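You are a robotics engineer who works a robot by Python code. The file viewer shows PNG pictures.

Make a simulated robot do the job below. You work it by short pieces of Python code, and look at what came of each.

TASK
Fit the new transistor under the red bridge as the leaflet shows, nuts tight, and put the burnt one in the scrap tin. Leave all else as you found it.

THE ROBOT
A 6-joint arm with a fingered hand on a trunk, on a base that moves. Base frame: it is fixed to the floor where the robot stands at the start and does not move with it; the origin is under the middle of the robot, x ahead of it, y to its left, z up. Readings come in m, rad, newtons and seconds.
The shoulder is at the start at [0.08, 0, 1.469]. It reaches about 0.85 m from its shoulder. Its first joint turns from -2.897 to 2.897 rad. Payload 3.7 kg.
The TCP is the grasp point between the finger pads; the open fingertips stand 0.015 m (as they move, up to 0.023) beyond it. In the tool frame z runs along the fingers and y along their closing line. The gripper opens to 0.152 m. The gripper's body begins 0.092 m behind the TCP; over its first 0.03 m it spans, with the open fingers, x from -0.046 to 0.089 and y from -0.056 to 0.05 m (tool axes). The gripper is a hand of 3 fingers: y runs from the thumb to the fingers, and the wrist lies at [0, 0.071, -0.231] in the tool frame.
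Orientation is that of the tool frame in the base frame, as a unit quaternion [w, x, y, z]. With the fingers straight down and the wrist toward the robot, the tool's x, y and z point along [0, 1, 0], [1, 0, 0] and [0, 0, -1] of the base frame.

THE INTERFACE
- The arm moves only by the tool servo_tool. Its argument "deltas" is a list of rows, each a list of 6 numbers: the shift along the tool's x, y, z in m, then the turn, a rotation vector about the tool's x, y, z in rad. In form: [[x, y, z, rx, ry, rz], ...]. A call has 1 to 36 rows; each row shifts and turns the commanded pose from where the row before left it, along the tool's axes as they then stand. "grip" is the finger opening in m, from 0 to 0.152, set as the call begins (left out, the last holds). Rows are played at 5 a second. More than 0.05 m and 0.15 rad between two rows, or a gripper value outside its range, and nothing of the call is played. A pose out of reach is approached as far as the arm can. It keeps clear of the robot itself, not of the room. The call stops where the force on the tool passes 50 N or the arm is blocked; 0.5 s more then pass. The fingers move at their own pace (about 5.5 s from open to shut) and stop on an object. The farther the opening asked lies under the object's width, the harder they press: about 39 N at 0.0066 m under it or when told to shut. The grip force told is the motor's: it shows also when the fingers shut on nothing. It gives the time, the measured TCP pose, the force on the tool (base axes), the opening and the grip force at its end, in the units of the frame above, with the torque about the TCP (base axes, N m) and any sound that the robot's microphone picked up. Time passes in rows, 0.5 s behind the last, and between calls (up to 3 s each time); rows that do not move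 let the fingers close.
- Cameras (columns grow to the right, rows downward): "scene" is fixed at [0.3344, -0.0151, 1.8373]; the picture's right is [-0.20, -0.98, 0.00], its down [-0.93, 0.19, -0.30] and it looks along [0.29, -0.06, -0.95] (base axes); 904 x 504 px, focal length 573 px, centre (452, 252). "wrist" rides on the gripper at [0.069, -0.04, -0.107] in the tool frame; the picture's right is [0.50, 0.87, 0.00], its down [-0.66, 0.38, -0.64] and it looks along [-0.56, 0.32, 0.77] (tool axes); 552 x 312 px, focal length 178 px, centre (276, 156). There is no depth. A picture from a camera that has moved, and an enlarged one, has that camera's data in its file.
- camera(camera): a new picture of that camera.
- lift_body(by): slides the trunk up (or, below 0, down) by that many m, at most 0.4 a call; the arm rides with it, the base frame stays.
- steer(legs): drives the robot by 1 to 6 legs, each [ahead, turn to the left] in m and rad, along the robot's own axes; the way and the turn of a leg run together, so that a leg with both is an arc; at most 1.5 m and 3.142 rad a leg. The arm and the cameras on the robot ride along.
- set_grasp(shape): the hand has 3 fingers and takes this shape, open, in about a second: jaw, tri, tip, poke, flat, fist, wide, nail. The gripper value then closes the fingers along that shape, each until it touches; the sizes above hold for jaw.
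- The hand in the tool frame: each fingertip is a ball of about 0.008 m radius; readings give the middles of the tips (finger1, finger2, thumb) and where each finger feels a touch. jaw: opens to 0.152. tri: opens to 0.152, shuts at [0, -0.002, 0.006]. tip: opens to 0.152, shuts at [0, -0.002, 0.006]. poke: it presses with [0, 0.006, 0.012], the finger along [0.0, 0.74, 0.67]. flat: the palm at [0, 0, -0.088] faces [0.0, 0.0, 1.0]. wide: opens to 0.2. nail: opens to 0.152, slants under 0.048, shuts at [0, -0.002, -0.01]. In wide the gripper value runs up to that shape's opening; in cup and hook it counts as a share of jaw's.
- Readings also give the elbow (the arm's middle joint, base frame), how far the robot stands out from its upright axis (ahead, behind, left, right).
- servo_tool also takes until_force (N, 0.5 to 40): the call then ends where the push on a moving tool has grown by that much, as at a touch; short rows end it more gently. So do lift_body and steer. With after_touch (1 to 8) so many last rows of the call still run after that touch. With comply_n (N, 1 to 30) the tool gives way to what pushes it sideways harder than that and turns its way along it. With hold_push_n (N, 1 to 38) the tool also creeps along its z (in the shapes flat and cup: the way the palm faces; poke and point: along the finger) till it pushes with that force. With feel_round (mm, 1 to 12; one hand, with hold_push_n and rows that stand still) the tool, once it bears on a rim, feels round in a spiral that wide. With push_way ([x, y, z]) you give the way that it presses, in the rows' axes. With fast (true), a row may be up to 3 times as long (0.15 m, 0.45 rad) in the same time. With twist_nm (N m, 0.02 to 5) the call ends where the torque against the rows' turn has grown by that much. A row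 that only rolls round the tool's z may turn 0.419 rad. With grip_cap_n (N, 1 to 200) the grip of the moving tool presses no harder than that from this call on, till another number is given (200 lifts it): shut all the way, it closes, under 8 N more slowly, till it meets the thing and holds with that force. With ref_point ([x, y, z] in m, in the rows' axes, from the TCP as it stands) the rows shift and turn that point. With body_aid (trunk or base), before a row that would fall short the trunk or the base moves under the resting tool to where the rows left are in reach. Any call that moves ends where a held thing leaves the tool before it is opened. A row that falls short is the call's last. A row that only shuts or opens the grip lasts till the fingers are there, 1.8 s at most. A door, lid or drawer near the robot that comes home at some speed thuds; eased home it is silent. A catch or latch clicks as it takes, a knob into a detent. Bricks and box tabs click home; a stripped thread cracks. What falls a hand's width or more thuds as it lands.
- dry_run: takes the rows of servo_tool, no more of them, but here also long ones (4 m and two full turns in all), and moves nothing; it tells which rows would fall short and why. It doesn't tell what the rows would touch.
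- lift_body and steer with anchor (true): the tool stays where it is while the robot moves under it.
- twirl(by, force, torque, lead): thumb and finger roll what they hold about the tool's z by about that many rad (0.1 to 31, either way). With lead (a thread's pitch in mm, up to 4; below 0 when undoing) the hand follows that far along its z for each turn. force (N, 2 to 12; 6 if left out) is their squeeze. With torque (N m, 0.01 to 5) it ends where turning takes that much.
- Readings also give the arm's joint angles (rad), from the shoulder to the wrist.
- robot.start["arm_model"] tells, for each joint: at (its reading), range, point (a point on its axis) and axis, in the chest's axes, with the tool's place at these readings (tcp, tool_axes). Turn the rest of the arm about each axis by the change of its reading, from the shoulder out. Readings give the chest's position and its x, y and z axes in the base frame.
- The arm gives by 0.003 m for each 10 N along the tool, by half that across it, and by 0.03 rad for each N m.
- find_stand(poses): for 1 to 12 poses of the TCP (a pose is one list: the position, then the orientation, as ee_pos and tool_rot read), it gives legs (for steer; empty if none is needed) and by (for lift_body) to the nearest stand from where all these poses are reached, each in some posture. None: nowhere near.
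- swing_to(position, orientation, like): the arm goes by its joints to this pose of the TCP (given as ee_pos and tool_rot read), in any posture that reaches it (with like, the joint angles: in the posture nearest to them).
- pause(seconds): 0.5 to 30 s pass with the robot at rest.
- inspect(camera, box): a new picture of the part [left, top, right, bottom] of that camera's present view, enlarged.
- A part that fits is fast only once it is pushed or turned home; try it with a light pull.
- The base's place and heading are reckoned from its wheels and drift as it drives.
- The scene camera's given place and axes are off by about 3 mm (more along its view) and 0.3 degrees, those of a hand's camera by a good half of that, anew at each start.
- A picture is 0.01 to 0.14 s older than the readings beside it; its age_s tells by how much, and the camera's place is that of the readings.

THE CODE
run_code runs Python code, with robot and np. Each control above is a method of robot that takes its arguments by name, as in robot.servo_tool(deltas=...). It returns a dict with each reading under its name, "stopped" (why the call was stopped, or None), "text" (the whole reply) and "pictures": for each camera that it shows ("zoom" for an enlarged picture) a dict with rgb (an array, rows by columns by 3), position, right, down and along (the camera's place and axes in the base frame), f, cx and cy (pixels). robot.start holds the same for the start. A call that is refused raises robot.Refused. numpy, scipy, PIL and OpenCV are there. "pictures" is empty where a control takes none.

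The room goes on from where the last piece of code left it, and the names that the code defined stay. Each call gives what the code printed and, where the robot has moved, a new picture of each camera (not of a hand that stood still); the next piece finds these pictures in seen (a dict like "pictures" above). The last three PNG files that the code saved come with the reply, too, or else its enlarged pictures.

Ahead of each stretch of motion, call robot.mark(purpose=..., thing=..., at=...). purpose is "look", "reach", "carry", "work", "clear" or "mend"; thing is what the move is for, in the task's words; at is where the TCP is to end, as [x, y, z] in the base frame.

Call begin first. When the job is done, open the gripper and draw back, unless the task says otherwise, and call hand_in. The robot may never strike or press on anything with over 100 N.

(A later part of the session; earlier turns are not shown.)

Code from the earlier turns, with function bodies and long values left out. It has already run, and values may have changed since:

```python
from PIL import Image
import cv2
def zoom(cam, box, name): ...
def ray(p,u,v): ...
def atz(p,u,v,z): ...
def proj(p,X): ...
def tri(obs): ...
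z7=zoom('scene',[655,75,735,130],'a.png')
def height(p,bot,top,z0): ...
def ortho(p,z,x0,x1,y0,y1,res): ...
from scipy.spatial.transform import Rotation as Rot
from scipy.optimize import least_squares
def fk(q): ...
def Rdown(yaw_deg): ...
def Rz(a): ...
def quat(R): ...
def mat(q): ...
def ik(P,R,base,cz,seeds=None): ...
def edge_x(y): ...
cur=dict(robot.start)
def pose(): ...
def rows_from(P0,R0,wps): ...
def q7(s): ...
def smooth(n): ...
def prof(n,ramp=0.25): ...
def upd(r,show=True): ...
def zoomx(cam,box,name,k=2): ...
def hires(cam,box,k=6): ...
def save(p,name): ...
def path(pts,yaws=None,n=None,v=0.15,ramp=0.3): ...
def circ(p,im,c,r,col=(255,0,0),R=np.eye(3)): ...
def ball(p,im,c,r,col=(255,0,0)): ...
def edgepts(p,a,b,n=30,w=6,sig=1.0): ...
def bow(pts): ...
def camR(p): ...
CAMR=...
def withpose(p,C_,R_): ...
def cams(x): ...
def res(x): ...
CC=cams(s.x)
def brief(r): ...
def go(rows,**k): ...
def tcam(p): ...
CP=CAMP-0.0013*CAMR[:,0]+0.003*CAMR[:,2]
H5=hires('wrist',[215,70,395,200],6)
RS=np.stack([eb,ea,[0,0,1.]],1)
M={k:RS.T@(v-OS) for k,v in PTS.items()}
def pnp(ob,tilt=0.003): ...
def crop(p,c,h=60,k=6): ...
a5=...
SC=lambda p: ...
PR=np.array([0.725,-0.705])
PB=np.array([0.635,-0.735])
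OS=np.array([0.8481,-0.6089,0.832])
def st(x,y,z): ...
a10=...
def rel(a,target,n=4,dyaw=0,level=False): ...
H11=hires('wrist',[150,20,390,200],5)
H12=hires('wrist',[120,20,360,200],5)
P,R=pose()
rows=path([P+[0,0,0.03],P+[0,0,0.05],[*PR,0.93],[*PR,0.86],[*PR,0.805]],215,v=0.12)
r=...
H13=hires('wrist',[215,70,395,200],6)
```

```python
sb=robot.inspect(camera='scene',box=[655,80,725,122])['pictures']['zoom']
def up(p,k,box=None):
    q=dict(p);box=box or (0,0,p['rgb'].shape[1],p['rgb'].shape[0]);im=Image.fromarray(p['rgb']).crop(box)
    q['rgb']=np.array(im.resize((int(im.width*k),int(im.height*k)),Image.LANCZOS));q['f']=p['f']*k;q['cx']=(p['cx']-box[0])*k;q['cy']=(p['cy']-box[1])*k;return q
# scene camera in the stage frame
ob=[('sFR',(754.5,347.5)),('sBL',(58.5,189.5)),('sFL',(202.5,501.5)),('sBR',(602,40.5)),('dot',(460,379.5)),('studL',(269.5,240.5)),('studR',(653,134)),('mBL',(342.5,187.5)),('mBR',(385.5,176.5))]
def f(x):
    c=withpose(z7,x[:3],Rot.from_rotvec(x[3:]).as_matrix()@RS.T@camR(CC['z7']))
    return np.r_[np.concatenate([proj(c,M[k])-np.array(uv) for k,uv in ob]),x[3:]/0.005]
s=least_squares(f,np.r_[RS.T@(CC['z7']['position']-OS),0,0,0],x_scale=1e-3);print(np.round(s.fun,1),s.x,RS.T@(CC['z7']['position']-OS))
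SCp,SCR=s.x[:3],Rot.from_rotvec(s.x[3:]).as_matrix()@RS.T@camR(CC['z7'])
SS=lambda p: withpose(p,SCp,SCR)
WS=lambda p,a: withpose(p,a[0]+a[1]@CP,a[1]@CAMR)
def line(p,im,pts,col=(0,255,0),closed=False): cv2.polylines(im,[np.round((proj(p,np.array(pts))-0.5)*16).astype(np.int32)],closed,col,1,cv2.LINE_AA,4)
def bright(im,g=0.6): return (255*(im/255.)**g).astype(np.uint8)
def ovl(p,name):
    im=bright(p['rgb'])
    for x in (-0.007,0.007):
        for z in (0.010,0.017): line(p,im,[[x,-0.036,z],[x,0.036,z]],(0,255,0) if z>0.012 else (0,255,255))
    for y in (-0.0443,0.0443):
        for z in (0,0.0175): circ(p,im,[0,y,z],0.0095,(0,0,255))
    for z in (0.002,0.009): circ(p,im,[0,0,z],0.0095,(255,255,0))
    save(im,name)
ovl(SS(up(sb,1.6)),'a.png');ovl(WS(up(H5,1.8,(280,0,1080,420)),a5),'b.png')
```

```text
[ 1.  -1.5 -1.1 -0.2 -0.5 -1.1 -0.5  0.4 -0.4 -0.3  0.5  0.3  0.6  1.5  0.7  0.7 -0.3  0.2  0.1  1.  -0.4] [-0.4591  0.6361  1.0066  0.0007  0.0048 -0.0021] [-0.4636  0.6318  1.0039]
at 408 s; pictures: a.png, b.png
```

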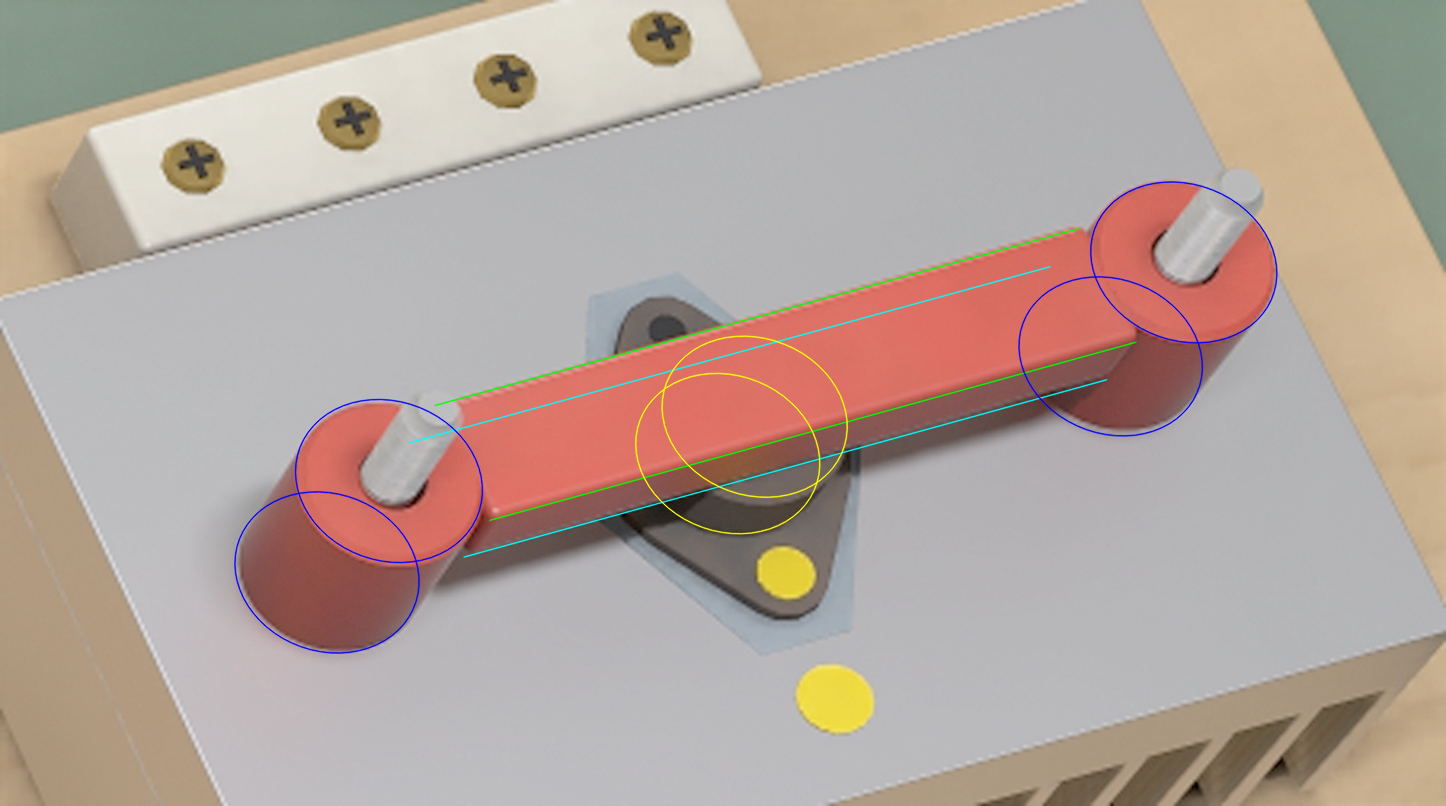

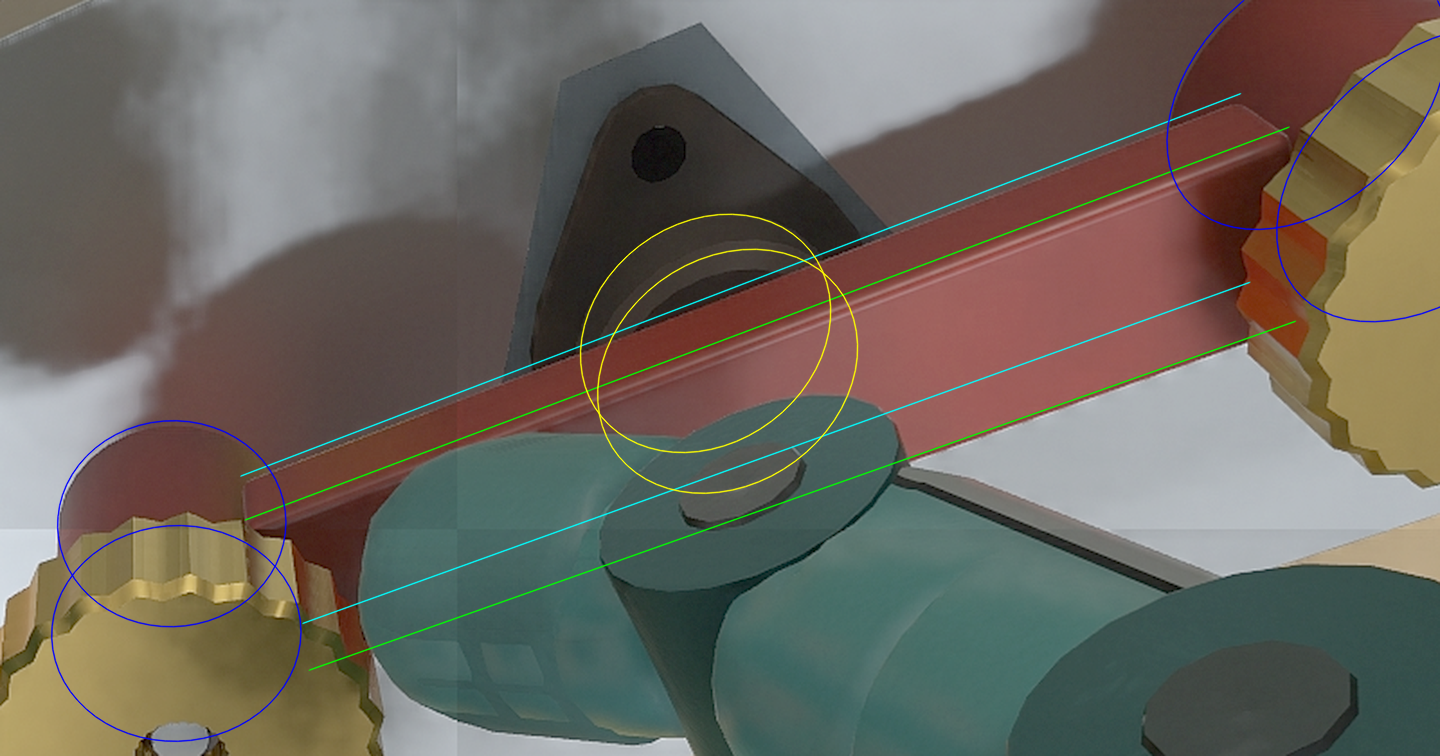

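```python
robot.mark(purpose='clear',thing='right nut',at=[*map(float,PR),0.83])
r=go([[0,0,0,0,0,0]],grip=0.037)
H14=hires('wrist',[215,70,395,200],6);save(H14,'b.png')
GB=np.array([-0.0049,-0.009,0.0203]);T=st(*GB)
robot.mark(purpose='reach',thing='red bridge',at=[*map(float,T)])
P,R=pose()
r=go(path([P+[0,0,0.07],P+[0,0,0.12],T+[-0.03,-0.02,0.085],T+[0,0,0.06],T+[0,0,0.02]],184.6,v=0.14))
H15=hires('wrist',[160,20,400,200],5);save(H15,'a.png')
```

```text
t 409.7 stop None pos [0.7233, -0.7055, 0.7949] yaw 215.0 F [-0.2, -0.9, -0.1] T [0.0, 0.03, -0.05] w 0.0376 ff 0.1 
 tips [[0.0186, 0.0115, 0.0035], [-0.018, 0.0116, 0.0039], [0.0007, -0.0254, 0.0043]] q [-0.206, 0.347, 0.0, 1.342, 0.646, -1.428, 1.939]
  > mean force: [-0.1, 0.05, 0.89]
  > joints allow a turn about the tool's z of: [0.873, -5.061]
t 412.7 stop None pos [0.8449, -0.6178, 0.8739] yaw 184.8 F [0.1, -0.1, 0.1] T [0.01, 0.02, 0.02] w 0.037 ff 0.1 
 tips [[0.0224, 0.0136, 0.0062], [-0.0235, 0.0139, 0.0061], [0.0005, -0.027, 0.0059]] q [-0.562, 0.532, 0.0, 1.328, 0.213, -1.197, 2.817]
  > joints allow a turn about the tool's z of: [0.175, -1.571]
at 413 s; pictures: scene, wrist, b.png, a.png
```

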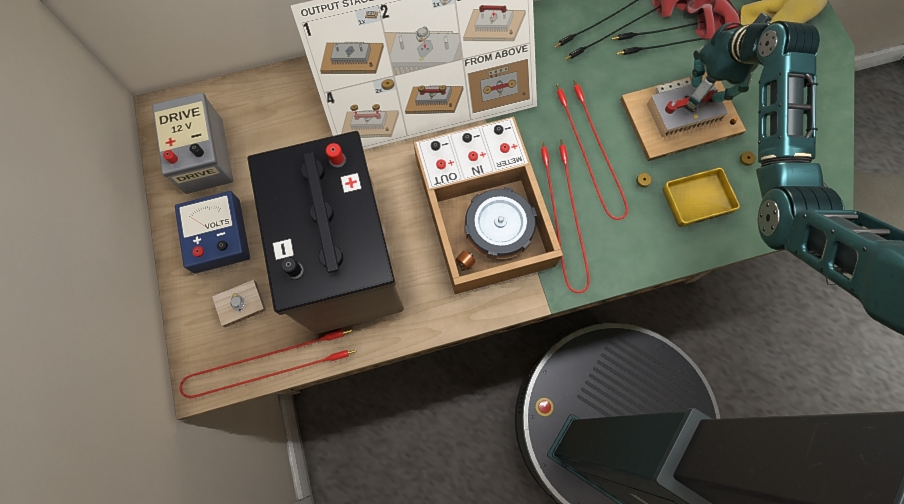

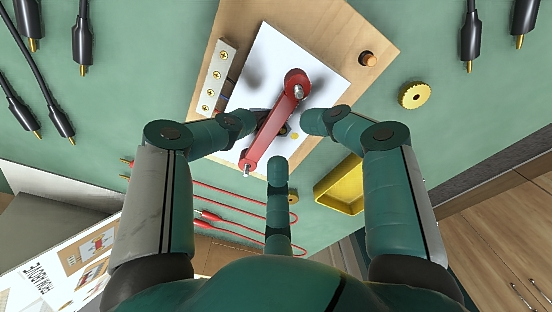

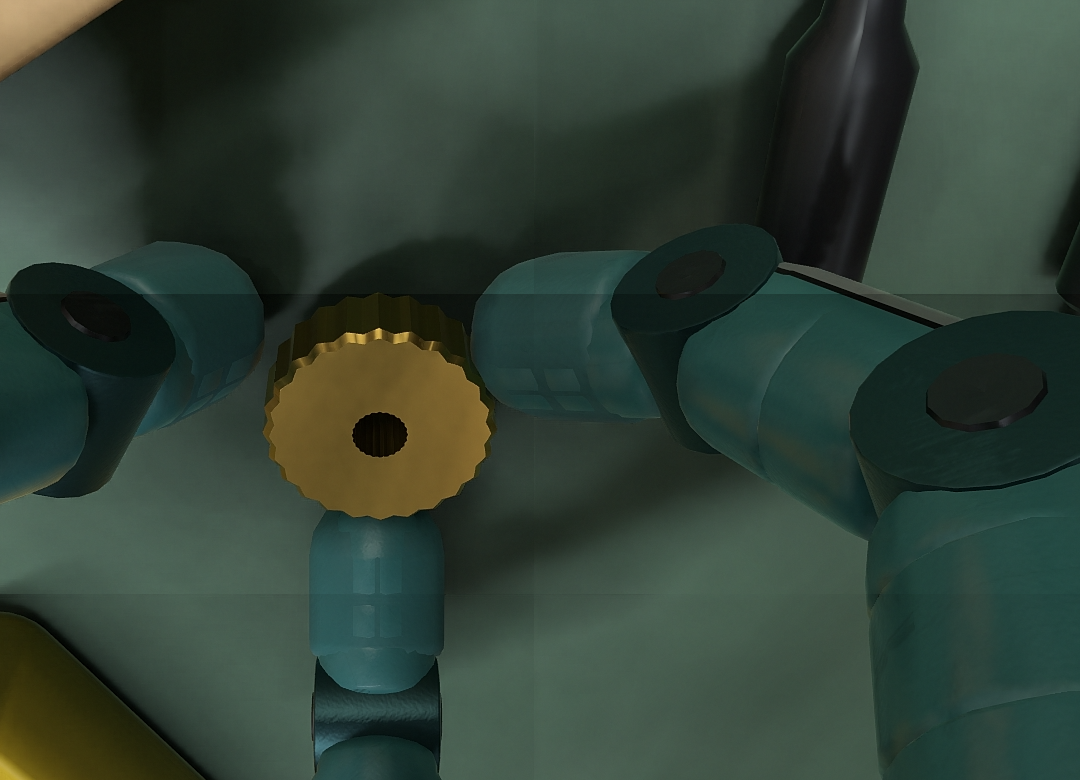

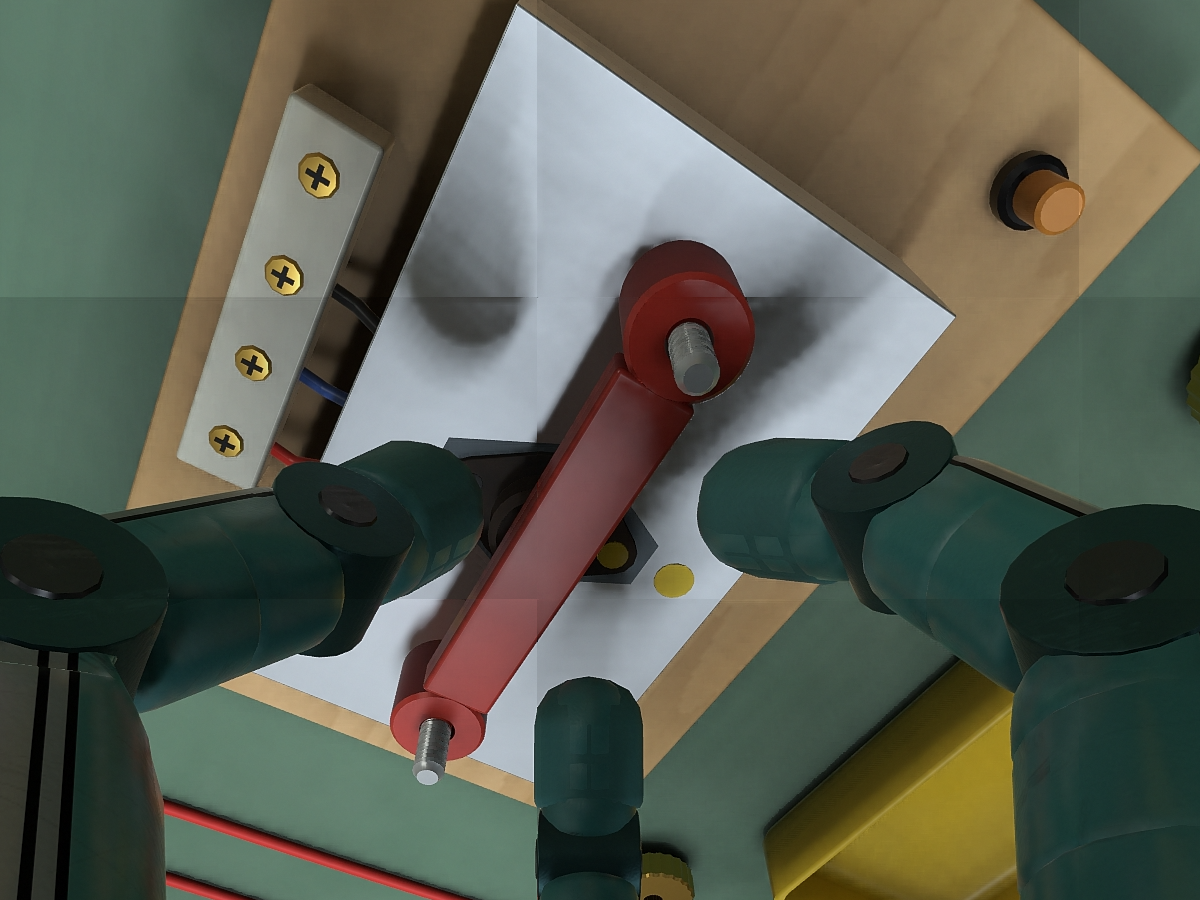

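```python
a15=pnp([(H15,'sBR',(517,5)),(H15,'sFR',(956,316)),(H15,'studL',(427,777.5)),(H15,'studR',(698.5,378)),(H15,'dot',(674,580.5)),(H15,'mFR',(658,546)),(H15,'mFL',(631,584)),(H15,'mBR',(449,437))],tilt=0.01)
print(st(*a15[0]),cur['ee_pos'])
yawof=lambda R: np.degrees(np.arctan2(R[1,1],R[0,1]))%360
if np.abs(a15[0][:2]-GB[:2]).max()<0.004:
    r=go(rel(a15,GB,5,dyaw=180-yawof(a15[1])),until_force=3)
    if r['stopped'] is None:
        r=go([[0]*6]*2,grip=0.0,grip_cap_n=12)
H16=hires('wrist',[160,20,400,200],5);save(H16,'a.png')
s16=zoomx('scene',[655,75,735,130],'b.png',1.3)
```

```text
tcp in stage mm [-3.7386 -8.9304 42.6829] yaw 180.25 z axis [-0.0011  0.0003 -1.    ] res [-0.5 -0.4  0.3  0.9  0.5 -0.4  0.2 -0.6 -0.2 -0.2  0.1  0.1 -0.7 -0.3  0.3  1.1  0.3 -0.2]
[ 0.8451 -0.6181  0.8747] [0.8449, -0.6178, 0.8739]
t 414.1 stop None pos [0.8434, -0.618, 0.8507] yaw 184.3 F [0.1, -0.6, 0.3] T [0.0, 0.0, 0.04] w 0.037 ff 0.1 
 tips [[0.0224, 0.0136, 0.0062], [-0.0235, 0.0139, 0.0061], [0.0005, -0.027, 0.0059]] q [-0.562, 0.52, 0.0, 1.264, 0.215, -1.121, 2.808]
  > joints allow a turn about the tool's z of: [0.175, -1.396]
t 415.9 stop None pos [0.8426, -0.6176, 0.8507] yaw 184.1 F [-3.1, 0.1, 1.7] T [0.06, 0.01, -0.02] w 0.0193 ff 12.4 
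 tips [[0.0122, 0.0078, 0.0035], [-0.0128, 0.0085, 0.005], [0.001, -0.0182, 0.0056]] q [-0.562, 0.52, 0.0, 1.267, 0.215, -1.124, 2.81]
  > mean force: [-1.24, 0.69, 0.46]
  > touch: [[0.0126, -0.0005, 0.0055], [-0.0129, 0.003, 0.0104], [-0.0004, -0.0133, 0.0064]]
  > joints allow a turn about the tool's z of: [0.175, -1.396]
at 416 s; pictures: scene, wrist, a.png, b.png
```

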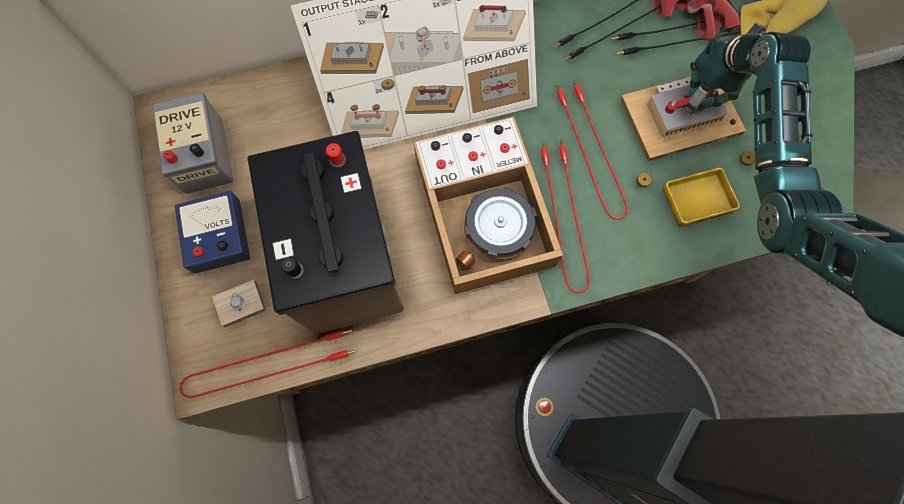

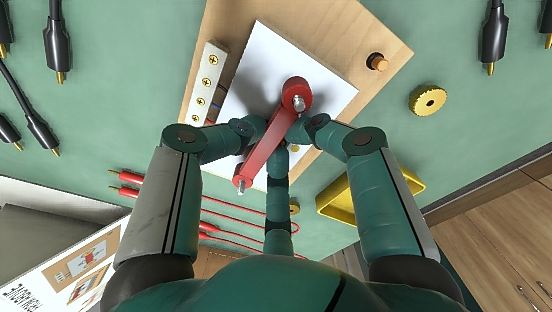

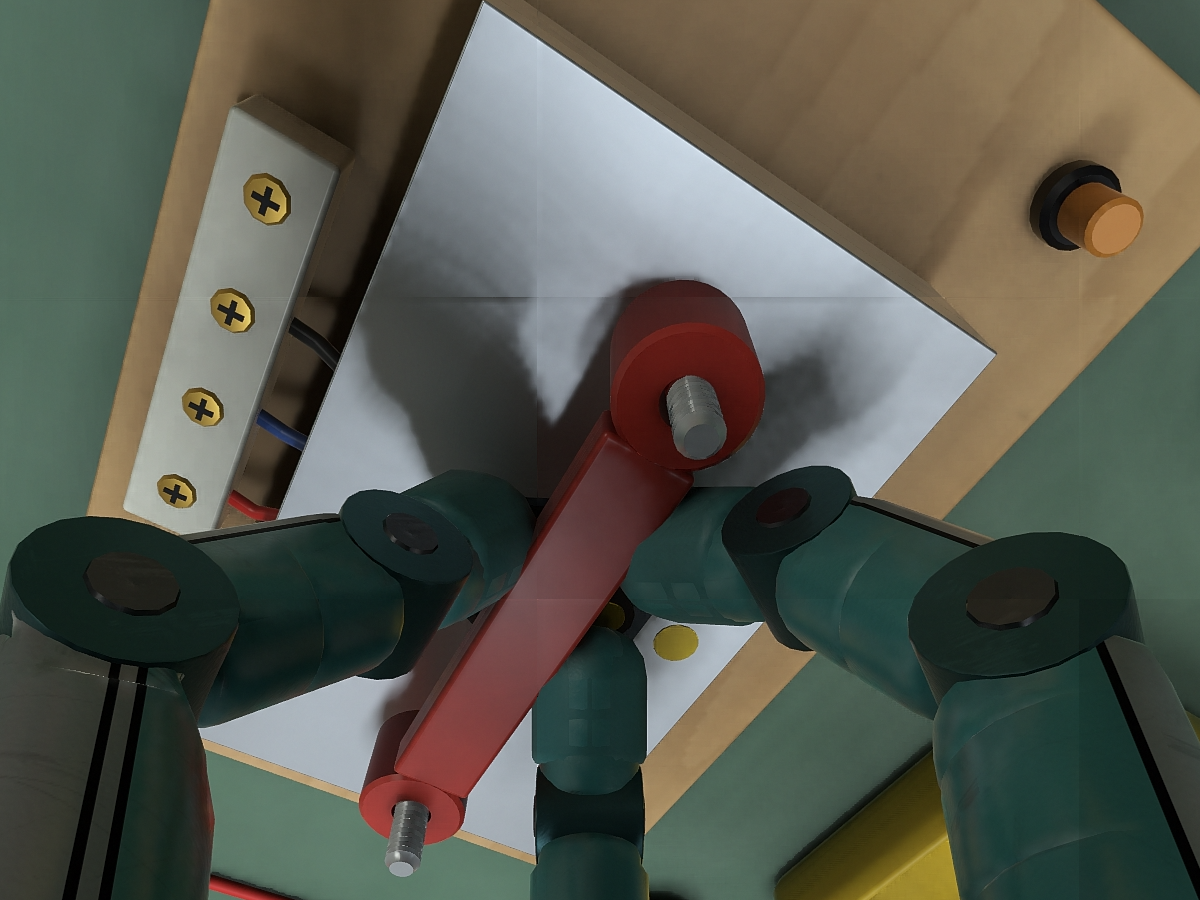

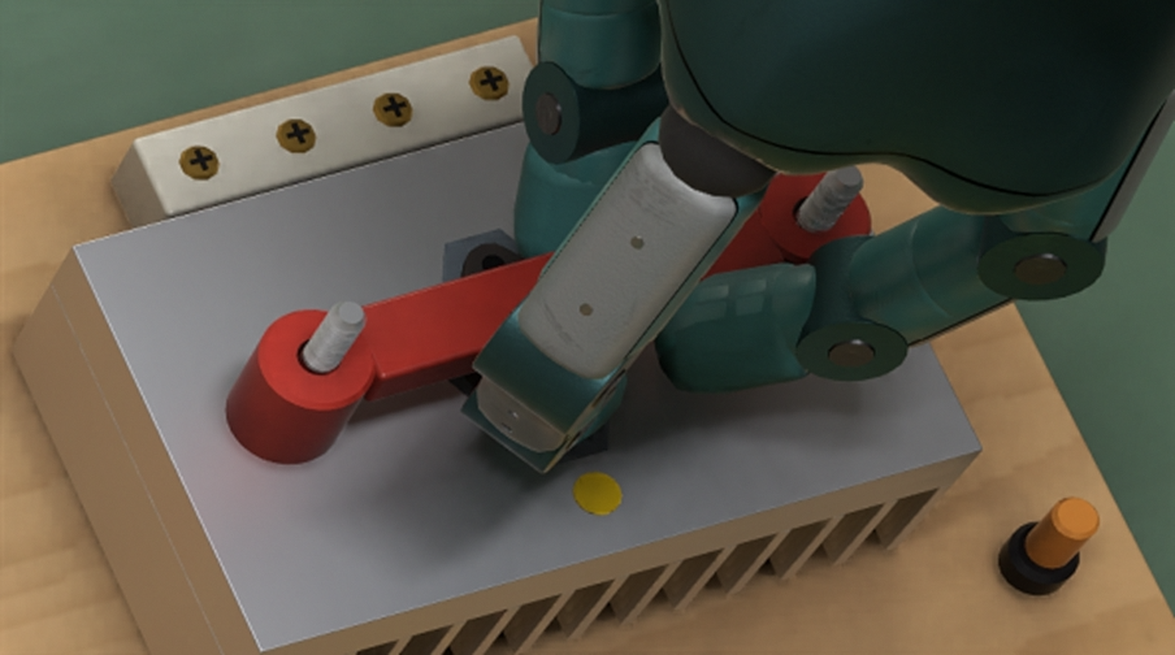

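```python
a16=pnp([(H16,'sBR',(483,1)),(H16,'sFR',(997,353)),(H16,'studL',(402.5,869)),(H16,'studR',(700,442)),(H16,'dot',(676,642.5))],tilt=0.01)
robot.mark(purpose='carry',thing='red bridge, to park on the mat',at=[*map(float,PB),0.80])
r=go(rel(a16,a16[0]+[0,0,0.038],10),until_force=6)
H17=hires('wrist',[160,20,400,200],5);save(H17,'a.png')
s17=zoomx('scene',[655,65,745,130],'b.png',1.3)
```

```text
tcp in stage mm [-6.0361 -8.5519 20.2478] yaw 179.59 z axis [-0.0038  0.0054 -1.    ] res [-1.4  0.6  0.6  1.  -0.4 -0.6  1.3 -0.9 -0.1 -0.2  0.5  0.1]
t 417.3 stop stopped in row 5: the force on the tool changed by as much as was asked; the commanded pose now lies on the row's line, as far along as the tool got pos [0.8425, -0.6181, 0.8567] yaw 184.3 F [-3.5, 0.3, 0.3] T [0.01, 0.02, -0.01] w 0.0192 ff 11.9 
 tips [[0.0111, 0.006, 0.0049], [-0.0112, 0.0065, 0.0039], [-0.0008, -0.0187, 0.0057]] q [-0.56, 0.518, 0.0, 1.288, 0.213, -1.143, 2.812]
  > touch: [[0.012, 0.0002, 0.0043], [-0.0107, -0.0002, 0.0047], [0.0008, -0.0134, 0.0066]]
  > joints allow a turn about the tool's z of: [0.175, -1.571]
  > stopped in row 5: the force on the tool changed by as much as was asked; the commanded pose now lies on the row's line, as far along as the tool got
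at 417 s; pictures: scene, wrist, a.png, b.png
```

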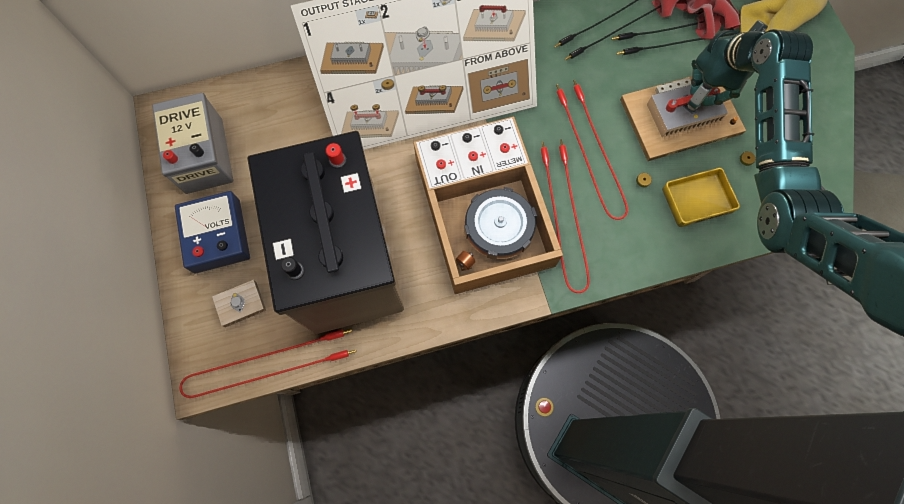

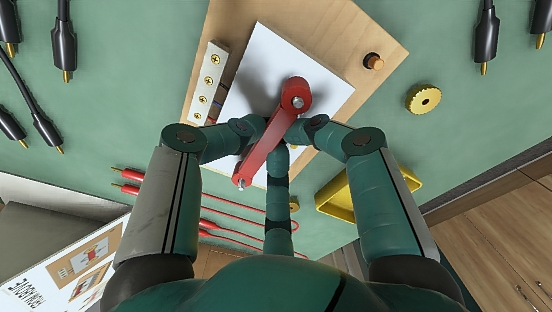

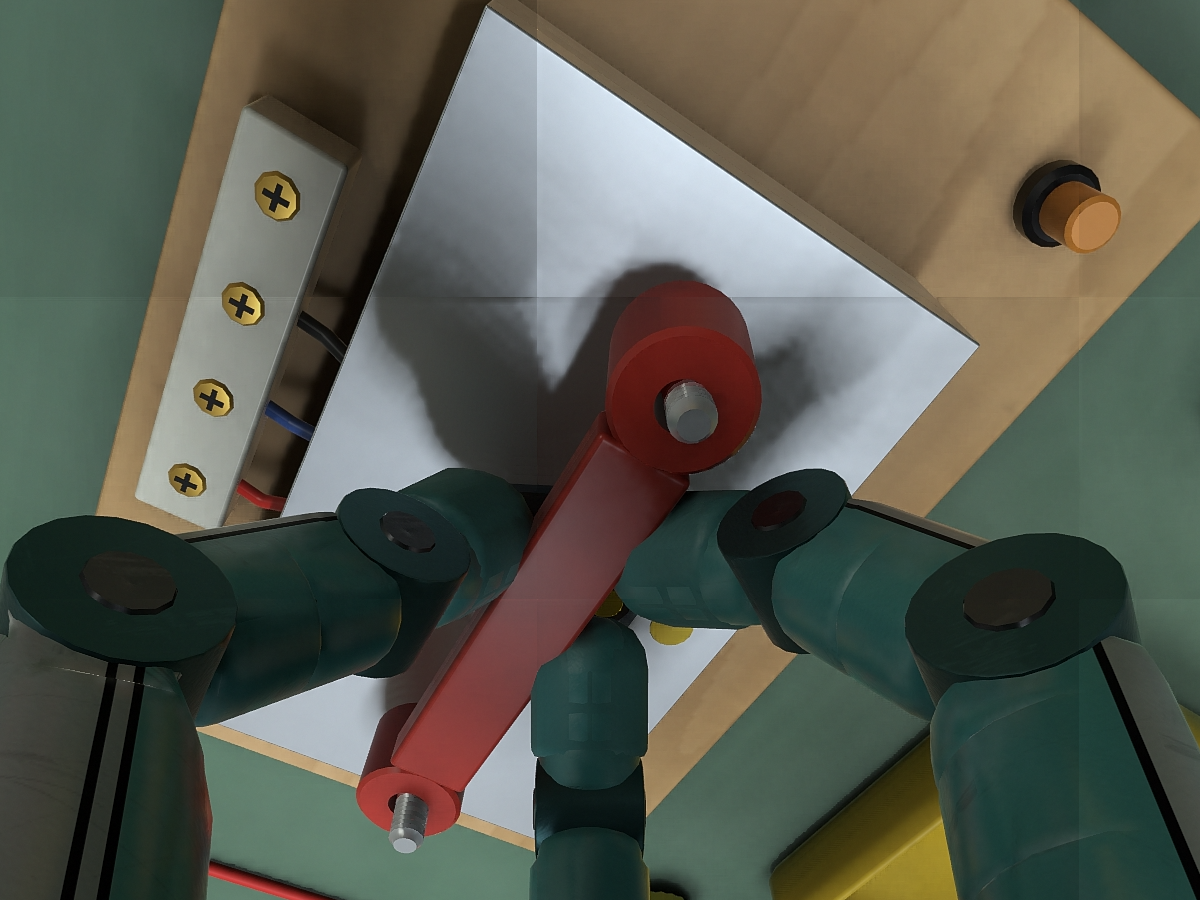

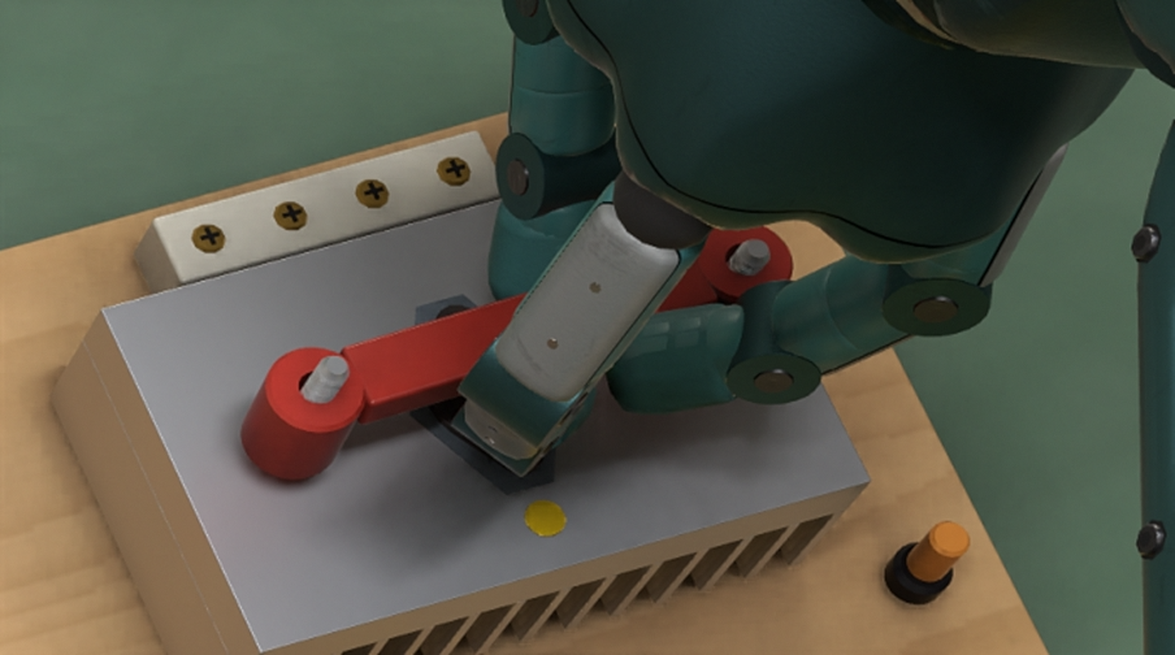

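```python
rows=[[0,0.0015,-0.001,0,0,0]]+[[0,0,-0.004,0,0,0]]*8
r=go(rows,until_force=7)
H17=hires('wrist',[160,20,400,200],5);save(H17,'a.png')
s17=zoomx('scene',[655,65,745,130],'b.png',1.3)
```

```text
t 418.7 stop stopped in row 4: the force on the tool changed by as much as was asked; the commanded pose now lies on the row's line, as far along as the tool got pos [0.8406, -0.6181, 0.8604] yaw 184.3 F [-2.5, -0.6, 0.5] T [0.03, 0.01, -0.01] w 0.0188 ff 12.1 
 tips [[0.0092, 0.0047, 0.0028], [-0.0085, 0.0049, 0.0022], [0.0004, -0.0205, 0.0069]] q [-0.56, 0.515, 0.0, 1.312, 0.211, -1.161, 2.815]
  > touch: [[0.0089, -0.0009, 0.004], [-0.0091, -0.0006, 0.0028], [-0.0001, -0.0146, 0.0059]]
  > joints allow a turn about the tool's z of: [0.0, -1.571]
  > stopped in row 4: the force on the tool changed by as much as was asked; the commanded pose now lies on the row's line, as far along as the tool got
at 419 s; pictures: scene, wrist, a.png, b.png
```

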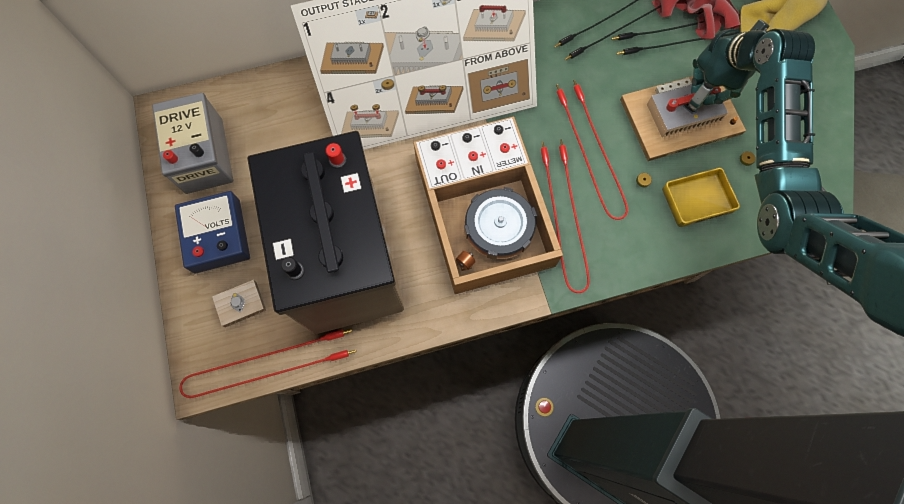

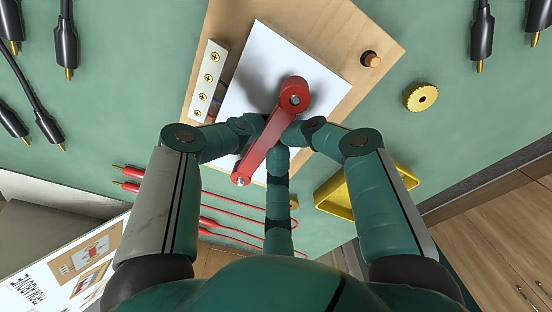

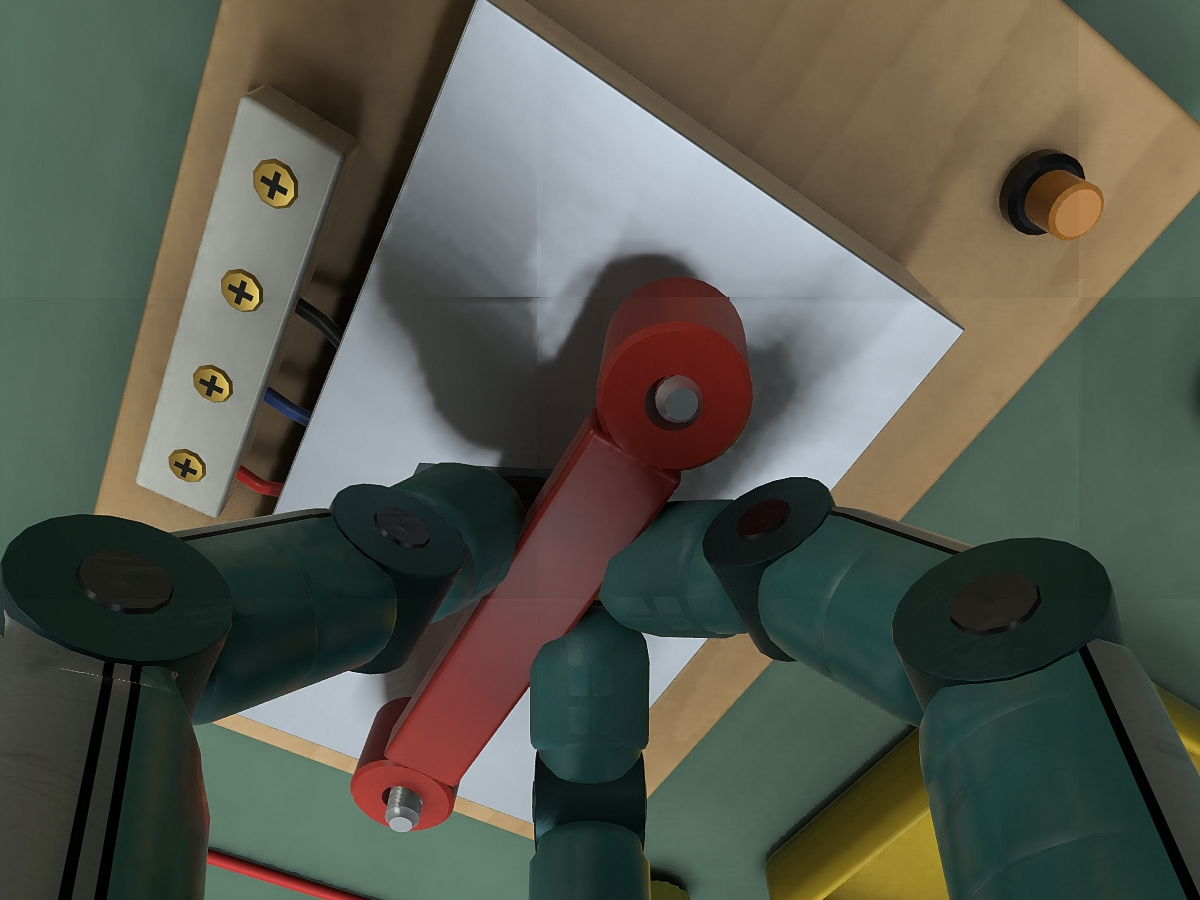

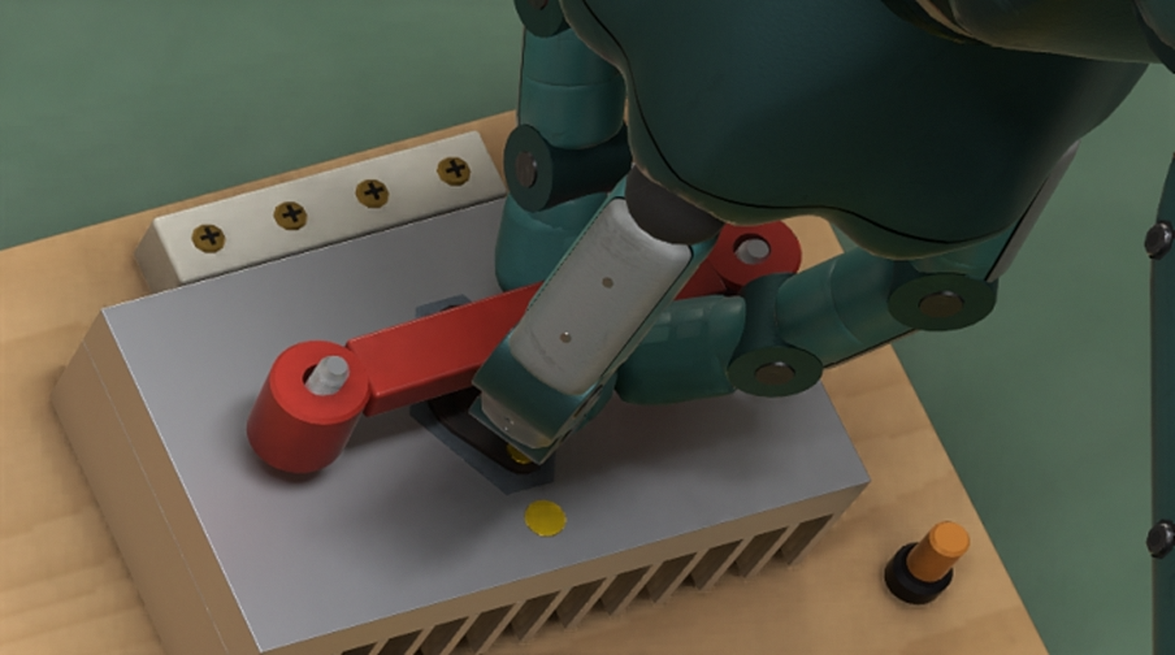

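```python
a17=pnp([(H17,'sBR',(478,-3)),(H17,'sFR',(964,329)),(H17,'studL',(400.5,824.5)),(H17,'studR',(680.5,405))],tilt=0.01)
def bridge_ovl(p,x,name=None):
    R=Rot.from_rotvec(x[3:]).as_matrix();im=bright(p['rgb'],0.7);Tf=lambda v: x[:3]+R@(np.array(v)-[0,0,0.014])+[0,0,0.014]
    for xx in (-0.0066,0.0066):
        for z in (0.010,0.0175): line(p,im,[Tf([xx,-0.036,z]),Tf([xx,0.036,z])],(0,255,0) if z>0.012 else (0,255,255))
    for y in (-0.0443,0.0443):
        for z in (0,0.0175): circ(p,im,Tf([0,y,z]),0.0093,(0,0,255),R)
        circ(p,im,Tf([0,y,0.0175]),0.0036,(255,255,0),R)
    if name: save(im,name)
    return im
def bfit(ob,x0):
    def f(x):
        R=Rot.from_rotvec(x[3:]).as_matrix();out=[]
        for p,kind,y,z,uv in ob:
            Tf=lambda v: x[:3]+(np.array(v)-[0,0,0.014])@R.T+[0,0,0.014]
            if kind=='c': out+=list(proj(p,Tf([0,y,z]))-np.array(uv))
            else:
                a=np.linspace(0,2*np.pi,721);q=proj(p,Tf(np.stack([0.0093*np.cos(a),y+0.0093*np.sin(a),z+0*a],1)))
                out.append(cv2.pointPolygonTest(q.astype(np.float32),(float(uv[0]),float(uv[1])),True))
        return np.array(out)
    s=least_squares(f,x0,x_scale=[1e-3]*3+[0.03]*3,jac=lambda x:np.stack([(f(x+e)-f(x-e))/2/e.sum() for e in np.diag([5e-5]*3+[2e-3]*3)],1));print('bridge mm',s.x[:3]*1e3,'deg',np.degrees(s.x[3:]),np.round(s.fun,1));return s.x
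w_=WS(H17,a17);s_=SS(up(s17,1.3))
xb=bfit([(w_,'c',-.0443,.0175,(675,397)),(w_,'c',.0443,.0175,(403,794)),(s_,'c',.0443,.0175,(320,383)),(s_,'c',-.0443,.0175,(753,258)),(w_,'e',-.0443,0,(680,277)),(w_,'e',.0443,0,(400,698)),(s_,'e',.0443,0,(295,474)),(s_,'e',.0443,0,(248,430))],np.array([0,0,0.01,0,0,0]))
bridge_ovl(w_,xb,'a.png');bridge_ovl(s_,xb,'b.png')
```

```text
tcp in stage mm [-7.3532 -9.2422 30.0079] yaw 179.67 z axis [-0.001   0.0014 -1.    ] res [-0.8 -0.5 -0.1  1.6  0.9 -0.2  0.3 -0.6  0.3 -0. ]
bridge mm [0.1242 0.0997 8.8414] deg [-2.7032  6.0215 -0.5206] [ 1.2  0.2 -0.4  0.9  1.4 -1.2 -1.9 -1.1  0.1  1.3  2.   0.4]
at 419 s; pictures: a.png, b.png
```

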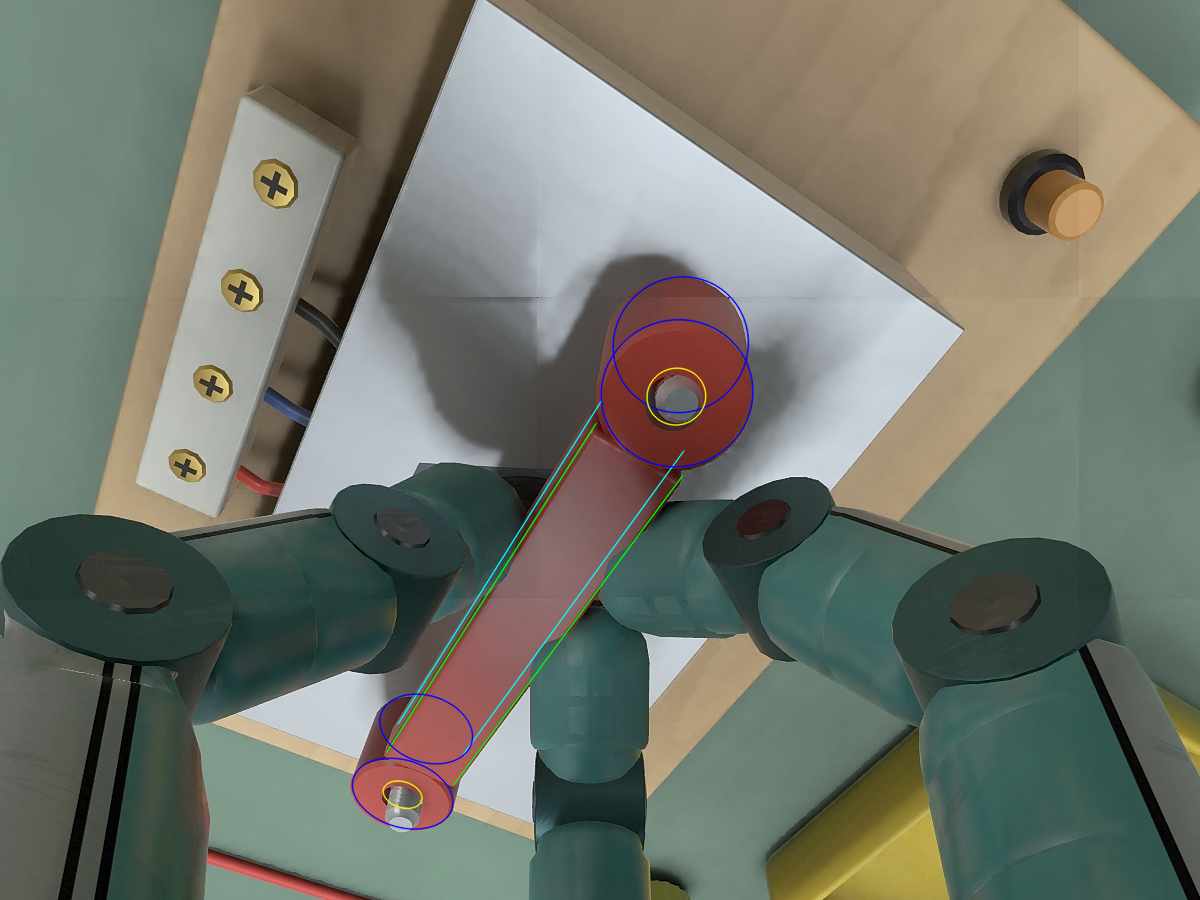

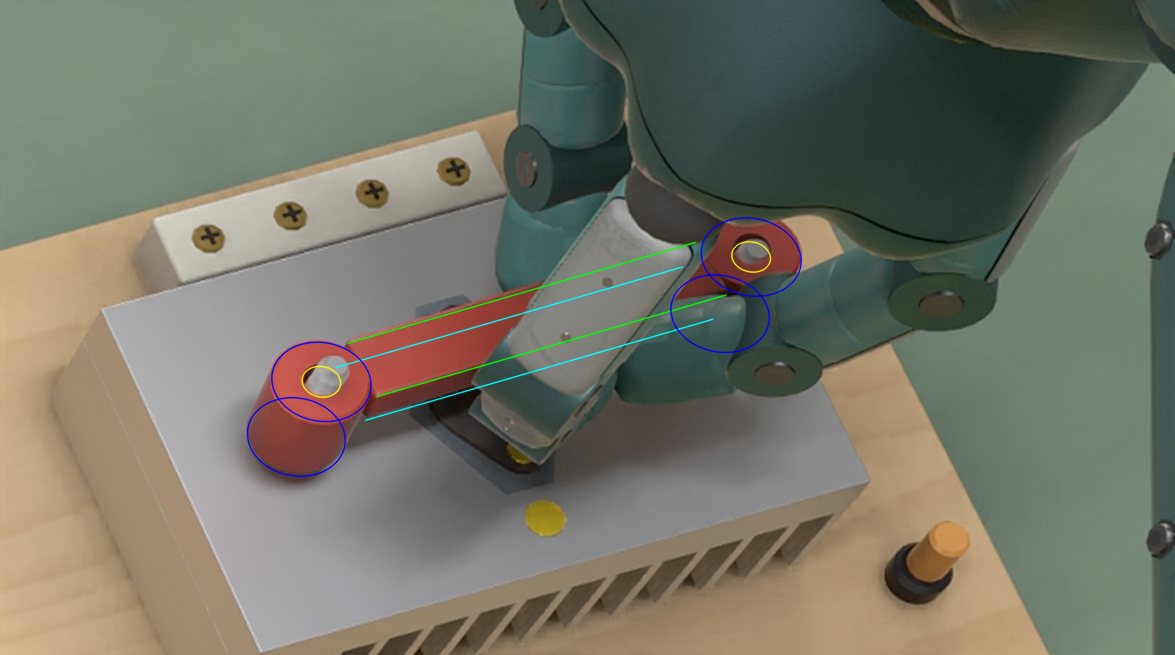

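```python
def relrot(a,pivot,rv_deg,shifts,fr):
    p,R=a;pivot=np.array(pivot);w=[]
    for sh,s in zip(shifts,fr):
        D=Rot.from_rotvec(np.radians(rv_deg)*s).as_matrix();w.append((pivot+D@(p-pivot)+np.array(sh),D@R))
    return rows_from(p,R,w)
zs_=[0,0.001,0.003,0.006,0.010,0.014,0.018,0.022,0.026,0.029]
rows=relrot(a17,[0,-0.005,0.023],[2.7,-5,0.4],[[-0.0005,0,z] for z in zs_],[0.4,0.8]+[1]*8)
d=robot.dry_run(deltas=rows)['text'];print(d)
if d.startswith('every'):
    r=go(rows,until_force=7,grip_cap_n=6)
H18=hires('wrist',[160,10,400,190],5);save(H18,'a.png')
s18=zoomx('scene',[655,65,745,130],'b.png',1.3)
```

```text
every row is in reach
fingertips at the last pose, as now bent (base frame): [[0.837, -0.628, 0.885], [0.835, -0.61, 0.886], [0.861, -0.617, 0.884]]
t 421.1 stop None pos [0.842, -0.6196, 0.8879] yaw 184.7 F [-1.0, 0.2, -0.2] T [-0.01, 0.02, -0.02] w 0.02 ff 4.1 
 tips [[0.0102, 0.0059, 0.0037], [-0.0102, 0.0062, 0.0028], [-0.0006, -0.0217, 0.0064]] q [-0.517, 0.478, 0.0, 1.457, 0.307, -1.204, 2.801]
  > touch: [[0.0096, -0.0016, 0.0044], [-0.0093, -0.0006, 0.0047], [0.0001, -0.0156, 0.0056]]
  > joints allow a turn about the tool's z of: [0.175, -2.094]
at 421 s; pictures: scene, wrist, a.png, b.png
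```

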